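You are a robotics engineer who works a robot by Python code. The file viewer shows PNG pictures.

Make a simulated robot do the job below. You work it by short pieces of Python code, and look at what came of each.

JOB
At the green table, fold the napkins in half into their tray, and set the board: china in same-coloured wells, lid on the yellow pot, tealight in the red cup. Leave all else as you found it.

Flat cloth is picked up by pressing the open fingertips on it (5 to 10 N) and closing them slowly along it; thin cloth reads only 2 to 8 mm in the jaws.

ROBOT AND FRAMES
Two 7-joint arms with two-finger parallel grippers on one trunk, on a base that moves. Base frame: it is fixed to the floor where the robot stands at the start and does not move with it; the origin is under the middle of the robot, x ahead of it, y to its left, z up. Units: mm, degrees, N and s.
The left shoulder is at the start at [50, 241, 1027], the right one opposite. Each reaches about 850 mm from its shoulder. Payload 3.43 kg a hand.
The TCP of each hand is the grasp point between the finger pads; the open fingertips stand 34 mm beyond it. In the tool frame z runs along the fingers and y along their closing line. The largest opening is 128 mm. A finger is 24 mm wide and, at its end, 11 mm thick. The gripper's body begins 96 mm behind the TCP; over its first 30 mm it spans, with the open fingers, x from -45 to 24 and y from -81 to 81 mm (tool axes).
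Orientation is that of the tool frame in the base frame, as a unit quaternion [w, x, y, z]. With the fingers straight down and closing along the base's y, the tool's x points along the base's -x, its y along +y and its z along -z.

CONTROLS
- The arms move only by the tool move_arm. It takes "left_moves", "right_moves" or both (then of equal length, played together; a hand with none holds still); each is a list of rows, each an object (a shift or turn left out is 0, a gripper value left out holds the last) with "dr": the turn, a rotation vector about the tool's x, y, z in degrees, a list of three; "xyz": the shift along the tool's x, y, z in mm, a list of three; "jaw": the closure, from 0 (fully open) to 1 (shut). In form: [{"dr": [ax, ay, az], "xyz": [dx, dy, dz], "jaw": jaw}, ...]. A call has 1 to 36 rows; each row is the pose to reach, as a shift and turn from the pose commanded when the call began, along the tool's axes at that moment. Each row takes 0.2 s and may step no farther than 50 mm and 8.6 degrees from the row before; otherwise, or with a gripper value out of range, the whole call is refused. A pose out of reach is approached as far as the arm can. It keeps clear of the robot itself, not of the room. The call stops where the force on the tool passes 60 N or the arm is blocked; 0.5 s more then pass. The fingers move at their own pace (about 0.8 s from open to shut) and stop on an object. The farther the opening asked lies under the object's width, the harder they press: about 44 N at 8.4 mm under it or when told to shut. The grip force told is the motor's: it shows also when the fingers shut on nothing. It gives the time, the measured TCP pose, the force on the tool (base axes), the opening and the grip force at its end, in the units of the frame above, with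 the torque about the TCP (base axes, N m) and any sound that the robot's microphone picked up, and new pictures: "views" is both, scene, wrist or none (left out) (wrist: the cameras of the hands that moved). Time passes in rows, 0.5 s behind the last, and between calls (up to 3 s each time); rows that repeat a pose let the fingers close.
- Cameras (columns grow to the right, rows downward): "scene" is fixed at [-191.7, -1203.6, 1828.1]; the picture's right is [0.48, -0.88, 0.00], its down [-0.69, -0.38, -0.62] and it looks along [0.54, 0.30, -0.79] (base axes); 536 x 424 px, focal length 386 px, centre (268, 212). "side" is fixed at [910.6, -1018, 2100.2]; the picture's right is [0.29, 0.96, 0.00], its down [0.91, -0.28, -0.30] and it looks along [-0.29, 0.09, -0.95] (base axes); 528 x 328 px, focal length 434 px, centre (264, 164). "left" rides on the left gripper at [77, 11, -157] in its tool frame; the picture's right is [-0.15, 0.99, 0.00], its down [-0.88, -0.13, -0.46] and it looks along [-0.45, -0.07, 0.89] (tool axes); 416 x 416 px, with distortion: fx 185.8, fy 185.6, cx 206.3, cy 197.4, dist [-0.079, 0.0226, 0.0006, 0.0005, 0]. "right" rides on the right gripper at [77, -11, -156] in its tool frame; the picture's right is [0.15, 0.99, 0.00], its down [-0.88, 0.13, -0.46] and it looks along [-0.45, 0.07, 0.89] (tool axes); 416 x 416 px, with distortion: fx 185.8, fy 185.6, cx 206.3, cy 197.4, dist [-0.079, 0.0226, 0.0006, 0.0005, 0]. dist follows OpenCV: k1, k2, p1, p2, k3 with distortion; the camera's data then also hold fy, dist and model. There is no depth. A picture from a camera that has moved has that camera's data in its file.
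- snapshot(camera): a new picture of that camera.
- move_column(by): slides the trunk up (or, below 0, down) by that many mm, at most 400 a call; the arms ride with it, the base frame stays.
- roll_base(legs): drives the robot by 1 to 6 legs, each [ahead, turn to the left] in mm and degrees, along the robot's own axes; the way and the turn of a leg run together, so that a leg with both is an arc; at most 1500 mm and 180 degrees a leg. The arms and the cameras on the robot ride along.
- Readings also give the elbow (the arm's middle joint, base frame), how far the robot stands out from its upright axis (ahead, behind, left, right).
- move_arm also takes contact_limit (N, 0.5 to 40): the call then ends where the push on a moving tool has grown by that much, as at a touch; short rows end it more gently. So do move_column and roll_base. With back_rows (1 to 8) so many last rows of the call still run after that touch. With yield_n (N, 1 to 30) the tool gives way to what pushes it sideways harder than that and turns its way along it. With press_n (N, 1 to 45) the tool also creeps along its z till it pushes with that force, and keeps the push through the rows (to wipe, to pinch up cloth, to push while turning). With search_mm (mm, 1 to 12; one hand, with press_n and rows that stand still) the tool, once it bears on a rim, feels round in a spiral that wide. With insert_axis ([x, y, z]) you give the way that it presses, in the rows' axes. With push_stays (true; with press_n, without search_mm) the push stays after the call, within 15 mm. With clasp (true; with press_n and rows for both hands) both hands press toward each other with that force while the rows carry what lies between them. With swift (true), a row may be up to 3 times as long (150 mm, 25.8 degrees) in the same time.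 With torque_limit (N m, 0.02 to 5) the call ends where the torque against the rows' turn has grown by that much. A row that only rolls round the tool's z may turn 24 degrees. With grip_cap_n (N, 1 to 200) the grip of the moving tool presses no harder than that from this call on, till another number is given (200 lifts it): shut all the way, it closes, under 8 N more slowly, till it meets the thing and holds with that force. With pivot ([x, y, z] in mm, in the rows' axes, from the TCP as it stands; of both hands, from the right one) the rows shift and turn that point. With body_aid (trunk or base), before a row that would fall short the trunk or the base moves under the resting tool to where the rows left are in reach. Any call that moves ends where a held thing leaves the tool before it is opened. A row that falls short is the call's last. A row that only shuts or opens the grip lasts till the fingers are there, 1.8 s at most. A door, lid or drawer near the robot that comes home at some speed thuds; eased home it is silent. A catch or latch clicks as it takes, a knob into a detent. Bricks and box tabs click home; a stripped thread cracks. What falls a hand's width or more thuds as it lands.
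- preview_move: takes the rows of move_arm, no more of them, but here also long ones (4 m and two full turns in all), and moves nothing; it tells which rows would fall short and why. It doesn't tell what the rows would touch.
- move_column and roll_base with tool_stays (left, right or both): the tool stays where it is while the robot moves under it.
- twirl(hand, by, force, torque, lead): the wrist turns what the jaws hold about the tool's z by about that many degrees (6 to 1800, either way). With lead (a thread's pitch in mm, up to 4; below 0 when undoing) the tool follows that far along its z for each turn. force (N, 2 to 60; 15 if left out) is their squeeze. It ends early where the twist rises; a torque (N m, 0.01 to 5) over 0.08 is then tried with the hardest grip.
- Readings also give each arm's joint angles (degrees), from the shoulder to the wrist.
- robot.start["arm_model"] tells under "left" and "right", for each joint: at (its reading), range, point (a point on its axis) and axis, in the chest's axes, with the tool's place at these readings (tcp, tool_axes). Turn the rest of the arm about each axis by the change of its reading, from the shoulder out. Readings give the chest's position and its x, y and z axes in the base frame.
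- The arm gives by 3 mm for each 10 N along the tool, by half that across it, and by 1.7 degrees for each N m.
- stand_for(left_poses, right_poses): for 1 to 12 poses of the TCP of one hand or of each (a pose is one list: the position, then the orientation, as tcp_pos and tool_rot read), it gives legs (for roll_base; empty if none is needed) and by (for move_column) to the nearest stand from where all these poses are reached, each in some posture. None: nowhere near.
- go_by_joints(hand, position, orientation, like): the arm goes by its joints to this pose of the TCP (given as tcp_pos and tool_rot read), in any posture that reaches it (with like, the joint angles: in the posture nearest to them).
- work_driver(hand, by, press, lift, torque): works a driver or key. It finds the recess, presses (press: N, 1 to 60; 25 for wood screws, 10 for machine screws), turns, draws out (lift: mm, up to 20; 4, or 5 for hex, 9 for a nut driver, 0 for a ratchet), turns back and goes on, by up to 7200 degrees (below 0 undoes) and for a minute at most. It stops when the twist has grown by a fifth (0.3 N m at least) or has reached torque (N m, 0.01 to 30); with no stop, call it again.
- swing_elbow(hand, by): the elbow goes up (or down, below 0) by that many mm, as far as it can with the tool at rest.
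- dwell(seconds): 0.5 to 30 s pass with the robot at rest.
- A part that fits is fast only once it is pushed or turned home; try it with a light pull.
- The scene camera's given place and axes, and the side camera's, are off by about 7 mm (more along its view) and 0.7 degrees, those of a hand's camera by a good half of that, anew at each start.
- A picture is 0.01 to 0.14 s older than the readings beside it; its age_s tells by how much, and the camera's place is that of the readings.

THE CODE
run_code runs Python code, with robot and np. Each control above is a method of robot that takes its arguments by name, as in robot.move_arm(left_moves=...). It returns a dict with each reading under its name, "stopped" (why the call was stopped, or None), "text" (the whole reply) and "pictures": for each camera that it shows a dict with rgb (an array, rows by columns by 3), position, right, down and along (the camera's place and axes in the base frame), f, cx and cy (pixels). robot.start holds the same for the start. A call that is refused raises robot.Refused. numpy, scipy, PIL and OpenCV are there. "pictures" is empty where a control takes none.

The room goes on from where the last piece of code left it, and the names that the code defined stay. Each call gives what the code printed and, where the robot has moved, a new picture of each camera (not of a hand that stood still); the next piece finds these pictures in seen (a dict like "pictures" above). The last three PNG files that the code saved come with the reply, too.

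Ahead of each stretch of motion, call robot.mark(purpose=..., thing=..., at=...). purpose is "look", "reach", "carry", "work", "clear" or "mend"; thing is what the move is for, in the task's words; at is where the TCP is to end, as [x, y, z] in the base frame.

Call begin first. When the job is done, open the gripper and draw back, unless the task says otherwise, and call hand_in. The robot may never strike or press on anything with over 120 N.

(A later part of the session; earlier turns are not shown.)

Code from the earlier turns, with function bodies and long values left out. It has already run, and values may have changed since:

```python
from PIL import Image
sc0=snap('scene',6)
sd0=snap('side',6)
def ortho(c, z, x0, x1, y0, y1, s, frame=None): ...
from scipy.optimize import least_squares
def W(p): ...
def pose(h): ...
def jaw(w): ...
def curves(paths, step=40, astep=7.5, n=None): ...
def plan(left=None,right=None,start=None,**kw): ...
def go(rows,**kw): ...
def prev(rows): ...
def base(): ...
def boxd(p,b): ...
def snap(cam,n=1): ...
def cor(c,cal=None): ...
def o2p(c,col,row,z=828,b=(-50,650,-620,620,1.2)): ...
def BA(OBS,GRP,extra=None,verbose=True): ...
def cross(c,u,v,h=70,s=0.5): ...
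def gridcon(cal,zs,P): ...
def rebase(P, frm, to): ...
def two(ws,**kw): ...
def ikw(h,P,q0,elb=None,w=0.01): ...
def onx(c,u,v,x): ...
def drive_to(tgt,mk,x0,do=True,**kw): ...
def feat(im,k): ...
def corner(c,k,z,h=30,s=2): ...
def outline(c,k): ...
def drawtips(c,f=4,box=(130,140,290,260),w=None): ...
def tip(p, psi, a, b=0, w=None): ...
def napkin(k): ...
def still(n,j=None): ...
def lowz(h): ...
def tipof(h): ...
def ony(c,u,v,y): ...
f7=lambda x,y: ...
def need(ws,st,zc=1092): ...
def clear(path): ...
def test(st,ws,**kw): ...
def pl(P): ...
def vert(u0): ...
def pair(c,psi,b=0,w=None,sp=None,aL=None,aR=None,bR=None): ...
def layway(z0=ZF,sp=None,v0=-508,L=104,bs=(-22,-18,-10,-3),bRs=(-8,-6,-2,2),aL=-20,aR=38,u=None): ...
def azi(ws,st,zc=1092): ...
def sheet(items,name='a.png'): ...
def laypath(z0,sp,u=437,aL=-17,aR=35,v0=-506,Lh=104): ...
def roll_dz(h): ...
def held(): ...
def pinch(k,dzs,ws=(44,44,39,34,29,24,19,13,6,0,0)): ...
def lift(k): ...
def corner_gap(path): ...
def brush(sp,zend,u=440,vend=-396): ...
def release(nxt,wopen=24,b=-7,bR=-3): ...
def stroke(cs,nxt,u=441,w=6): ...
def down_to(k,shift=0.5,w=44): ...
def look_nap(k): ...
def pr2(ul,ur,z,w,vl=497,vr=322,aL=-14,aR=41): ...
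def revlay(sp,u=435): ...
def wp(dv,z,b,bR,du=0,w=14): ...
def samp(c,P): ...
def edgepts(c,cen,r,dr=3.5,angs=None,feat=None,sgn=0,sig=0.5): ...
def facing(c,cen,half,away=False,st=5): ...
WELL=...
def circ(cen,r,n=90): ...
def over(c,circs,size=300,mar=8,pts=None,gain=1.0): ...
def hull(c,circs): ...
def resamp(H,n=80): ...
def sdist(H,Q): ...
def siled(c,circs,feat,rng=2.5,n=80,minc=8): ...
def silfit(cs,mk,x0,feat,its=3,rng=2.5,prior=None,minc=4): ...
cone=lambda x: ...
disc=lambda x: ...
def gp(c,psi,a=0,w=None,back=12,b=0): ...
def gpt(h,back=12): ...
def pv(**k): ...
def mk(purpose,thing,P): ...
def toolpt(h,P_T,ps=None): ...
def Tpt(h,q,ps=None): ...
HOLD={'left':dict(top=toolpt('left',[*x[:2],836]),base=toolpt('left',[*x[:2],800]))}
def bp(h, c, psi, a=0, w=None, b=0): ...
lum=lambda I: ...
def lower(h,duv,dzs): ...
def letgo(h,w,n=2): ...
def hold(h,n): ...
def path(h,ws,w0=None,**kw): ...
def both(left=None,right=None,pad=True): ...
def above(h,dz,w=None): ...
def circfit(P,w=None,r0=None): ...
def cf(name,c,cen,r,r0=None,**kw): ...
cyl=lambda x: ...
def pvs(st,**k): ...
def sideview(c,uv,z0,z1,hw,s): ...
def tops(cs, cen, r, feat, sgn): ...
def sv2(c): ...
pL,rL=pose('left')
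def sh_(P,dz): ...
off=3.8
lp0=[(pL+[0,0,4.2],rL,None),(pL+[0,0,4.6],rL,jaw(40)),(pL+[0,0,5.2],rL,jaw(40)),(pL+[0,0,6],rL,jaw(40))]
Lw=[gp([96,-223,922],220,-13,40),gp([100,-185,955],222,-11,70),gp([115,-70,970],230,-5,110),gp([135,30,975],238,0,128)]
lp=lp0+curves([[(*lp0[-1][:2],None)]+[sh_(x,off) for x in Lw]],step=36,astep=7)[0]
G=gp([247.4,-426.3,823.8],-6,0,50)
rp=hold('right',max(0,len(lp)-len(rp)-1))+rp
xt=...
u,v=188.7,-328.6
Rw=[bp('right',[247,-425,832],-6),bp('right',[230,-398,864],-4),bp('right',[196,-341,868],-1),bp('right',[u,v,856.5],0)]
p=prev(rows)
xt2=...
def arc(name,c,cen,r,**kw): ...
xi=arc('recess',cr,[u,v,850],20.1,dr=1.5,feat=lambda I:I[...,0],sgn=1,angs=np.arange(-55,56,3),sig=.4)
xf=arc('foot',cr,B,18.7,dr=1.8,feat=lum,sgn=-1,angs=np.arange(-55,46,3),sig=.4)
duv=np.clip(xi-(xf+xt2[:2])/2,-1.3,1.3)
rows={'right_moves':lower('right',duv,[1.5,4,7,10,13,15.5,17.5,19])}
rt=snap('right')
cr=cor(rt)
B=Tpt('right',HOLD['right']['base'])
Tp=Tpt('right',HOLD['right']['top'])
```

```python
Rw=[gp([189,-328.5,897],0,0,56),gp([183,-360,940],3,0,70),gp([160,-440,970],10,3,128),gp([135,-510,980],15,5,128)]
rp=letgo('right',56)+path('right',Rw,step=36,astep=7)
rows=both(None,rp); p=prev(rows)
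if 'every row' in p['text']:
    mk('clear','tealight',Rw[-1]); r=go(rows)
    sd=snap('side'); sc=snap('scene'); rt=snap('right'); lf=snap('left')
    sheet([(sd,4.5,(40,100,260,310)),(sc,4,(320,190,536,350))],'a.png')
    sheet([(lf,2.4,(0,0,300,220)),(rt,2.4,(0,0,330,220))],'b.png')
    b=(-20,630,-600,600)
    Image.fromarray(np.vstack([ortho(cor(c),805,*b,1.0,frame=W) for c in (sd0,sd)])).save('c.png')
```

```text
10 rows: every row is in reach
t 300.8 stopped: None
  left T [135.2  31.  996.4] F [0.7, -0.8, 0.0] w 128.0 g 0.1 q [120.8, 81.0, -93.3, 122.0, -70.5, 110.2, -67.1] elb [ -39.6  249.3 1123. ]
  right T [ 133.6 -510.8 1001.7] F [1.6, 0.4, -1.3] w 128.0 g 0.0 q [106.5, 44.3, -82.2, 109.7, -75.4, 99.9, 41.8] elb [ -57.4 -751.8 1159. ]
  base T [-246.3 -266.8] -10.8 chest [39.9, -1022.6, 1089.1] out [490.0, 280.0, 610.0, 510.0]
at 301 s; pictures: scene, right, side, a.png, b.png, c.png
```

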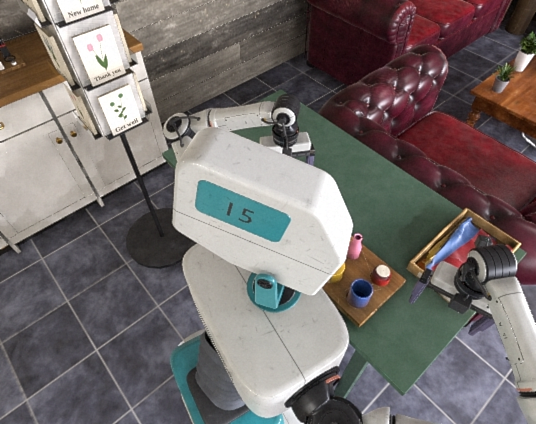

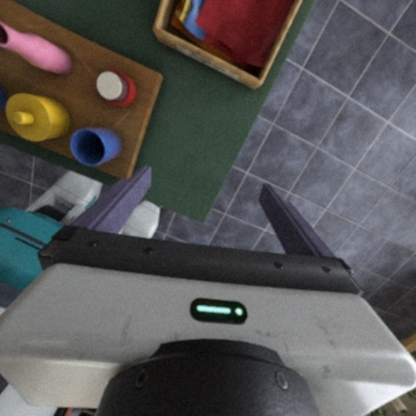

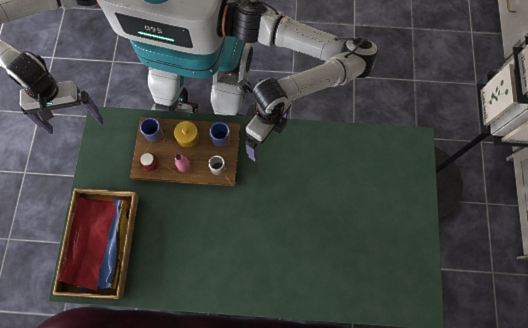

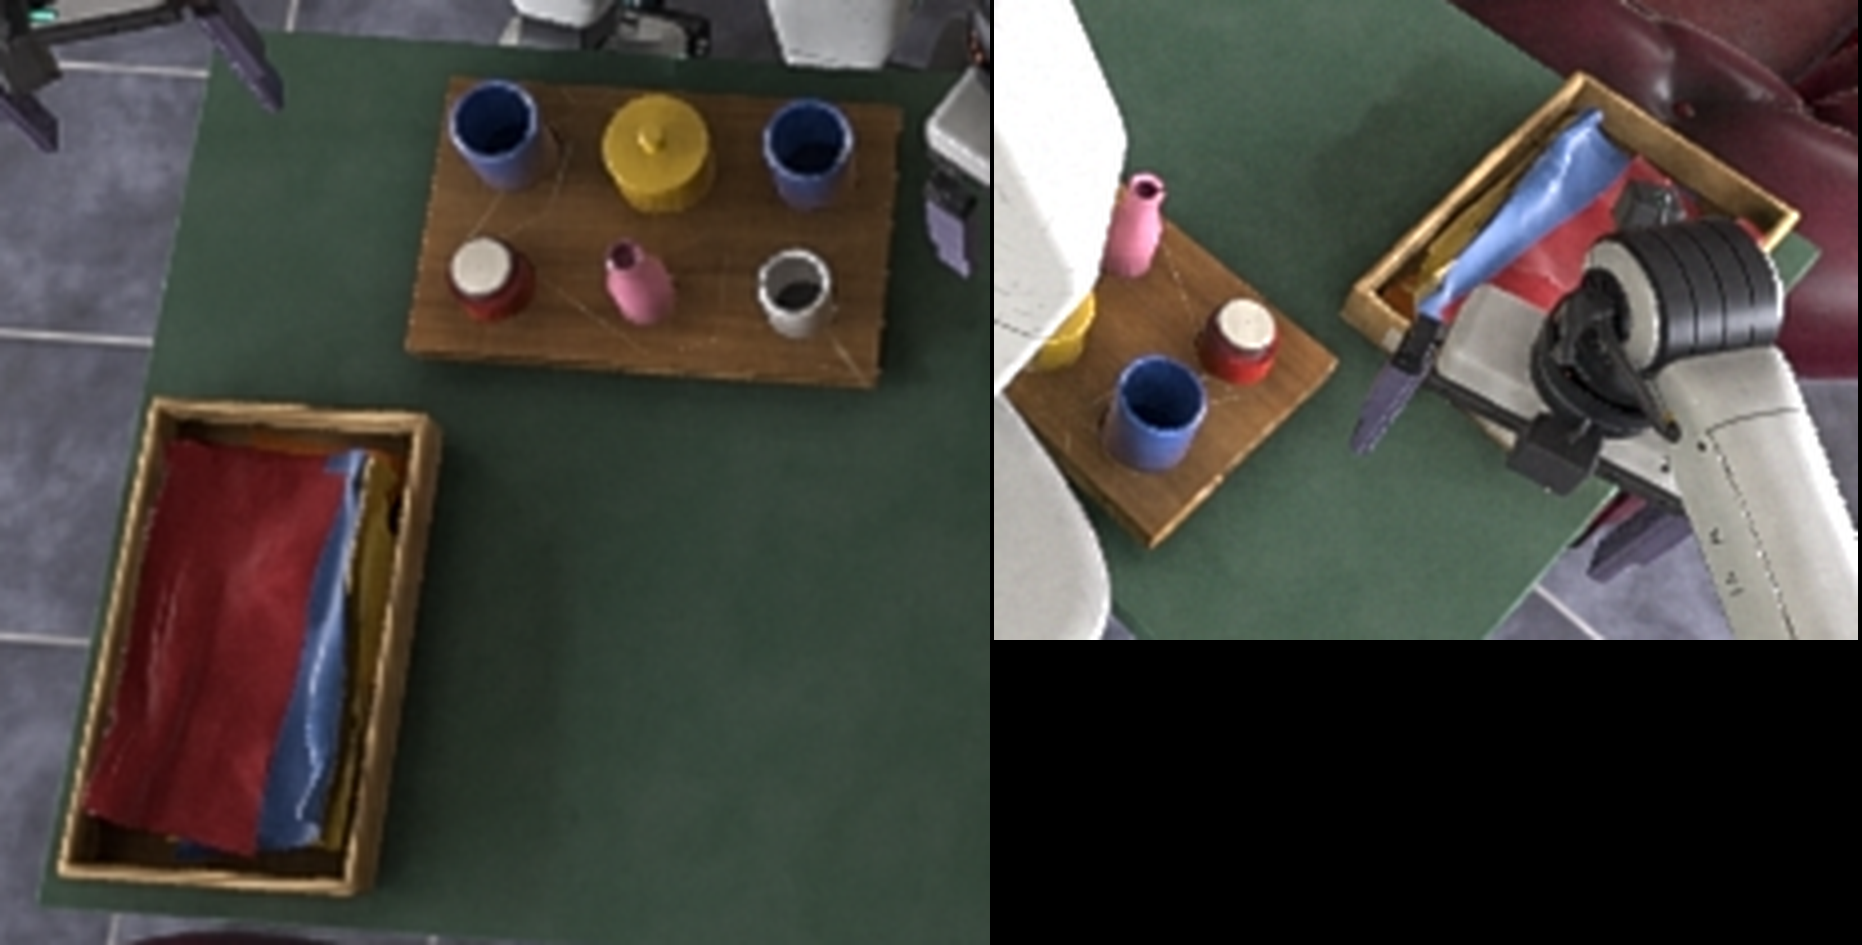

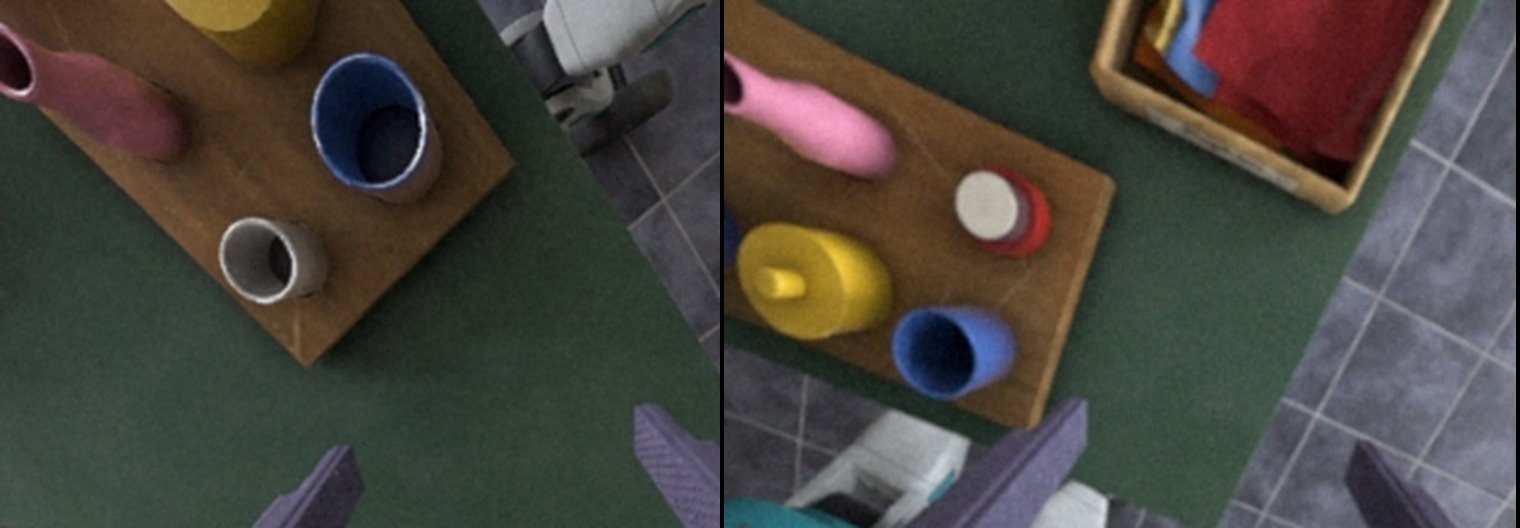

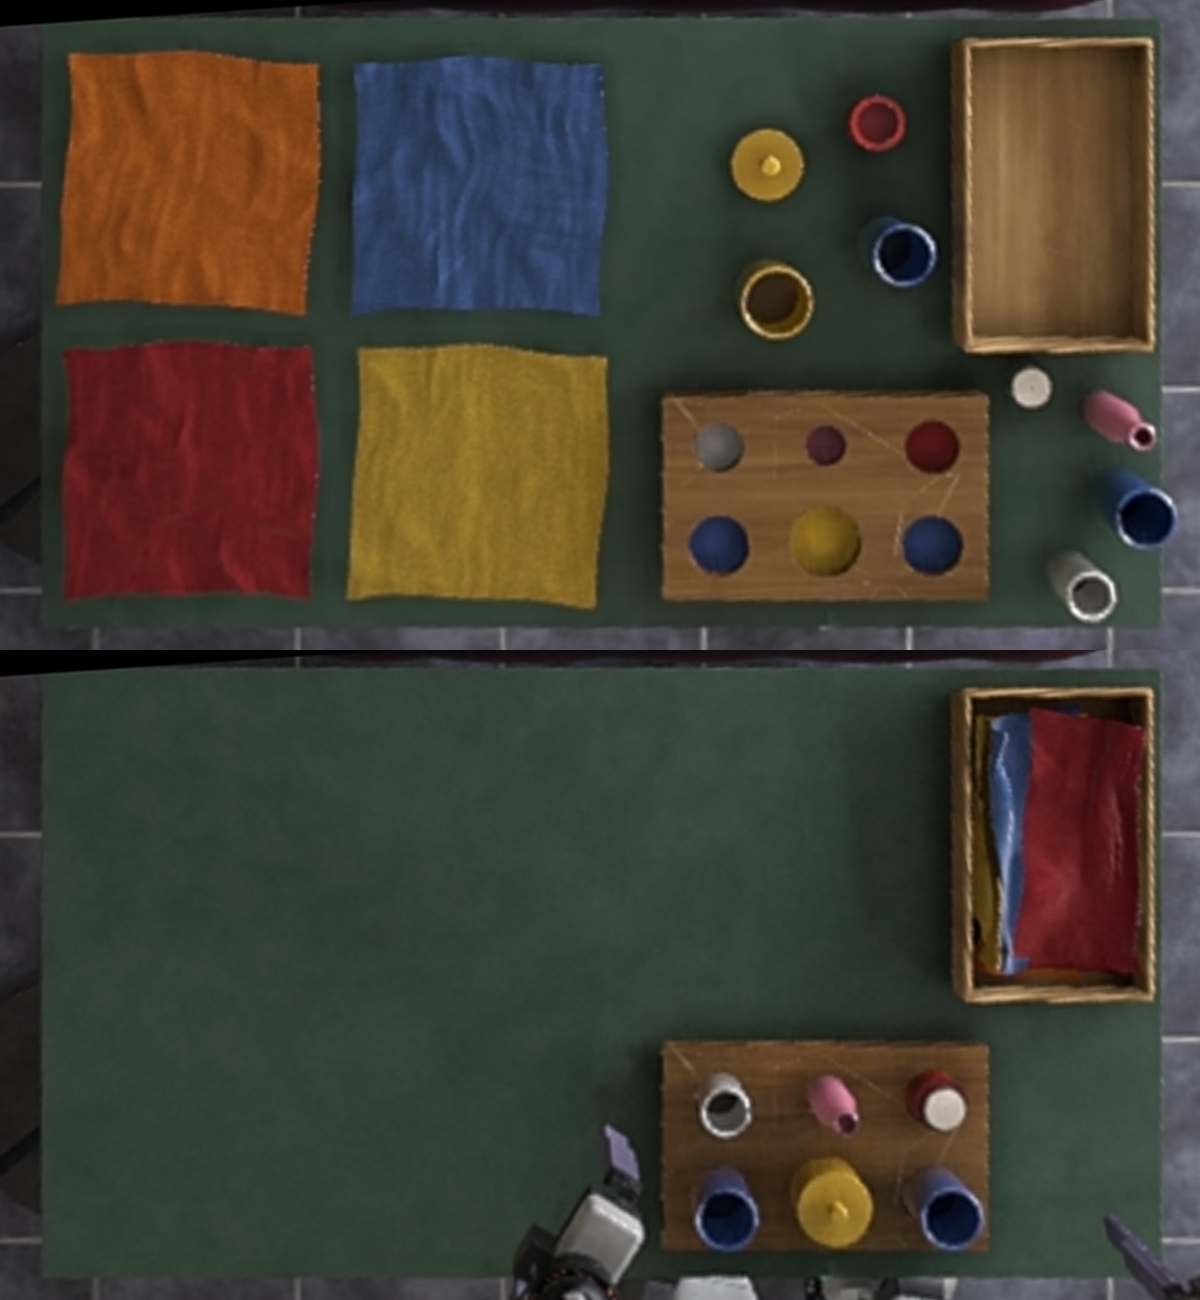

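```python
EXP=dict(wB1=(886.3,28.5),wB2=(886.1,28.5),wW=(874,22.6),wP=(912.8,11.8),wY=(867.6,35.3),wR=(864.4,18.8))
top=[over(cor(sd),[([*WELL[k][:2],z],r_)],250,mar=5,gain=1.2) for k,(z,r_) in EXP.items()]
bot=[over(cor(lf if k in('wB1','wW') else (sc if k=='wP' else rt)),[([*WELL[k][:2],z],r_)],250,mar=5,gain=1.2) for k,(z,r_) in EXP.items()]
Image.fromarray(np.vstack([np.hstack(top),np.hstack(bot)])).save('a.png')
sheet([(sc0,1.5,(0,0,536,424)),(sc,1.5,(0,0,536,424))],'b.png')
```

```text
at 301 s; pictures: a.png, b.png
```

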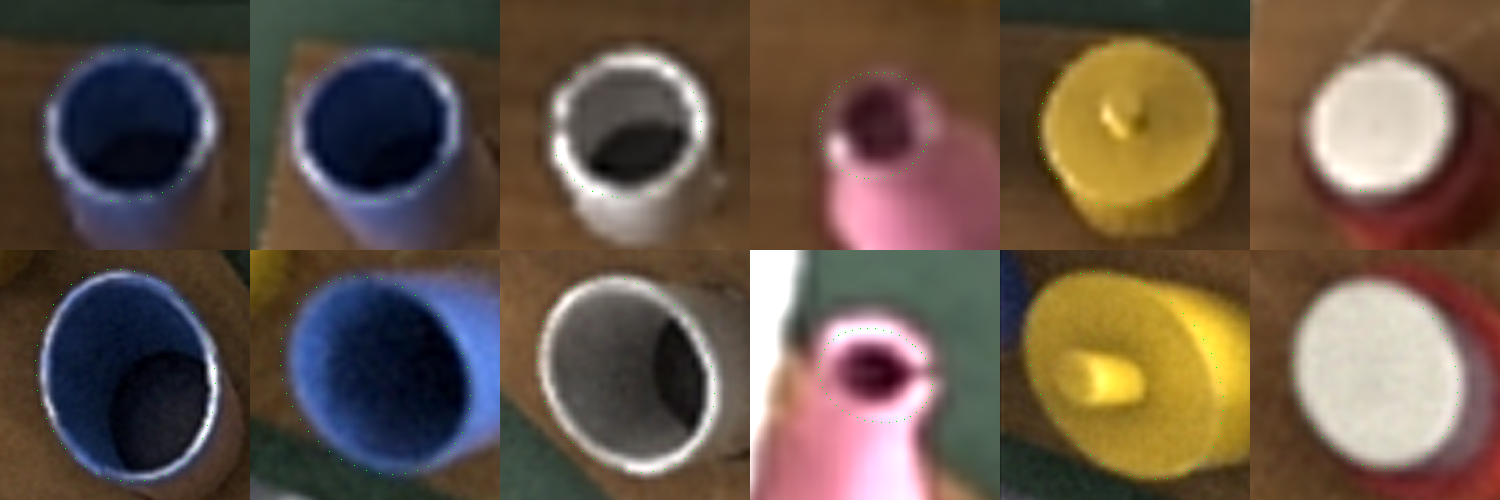

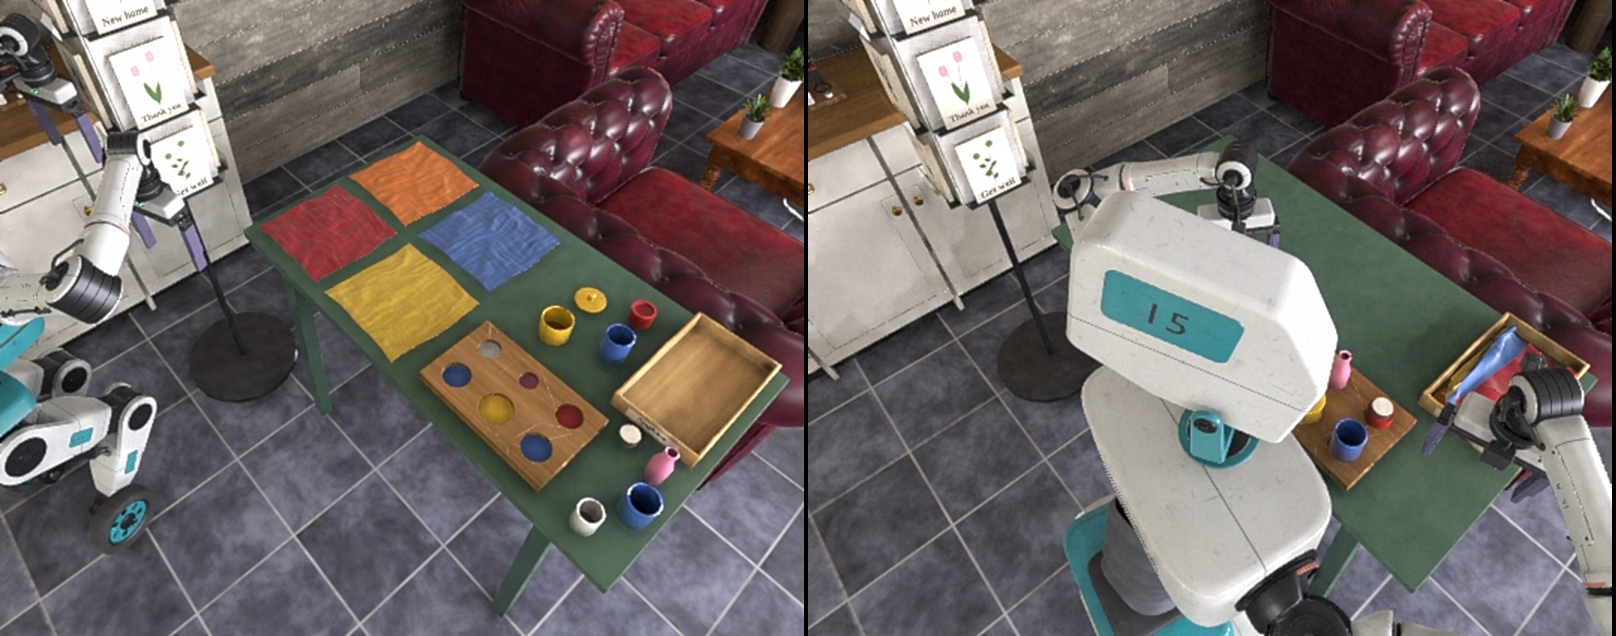

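Request:
hand_in()

```text
Handed in.
```

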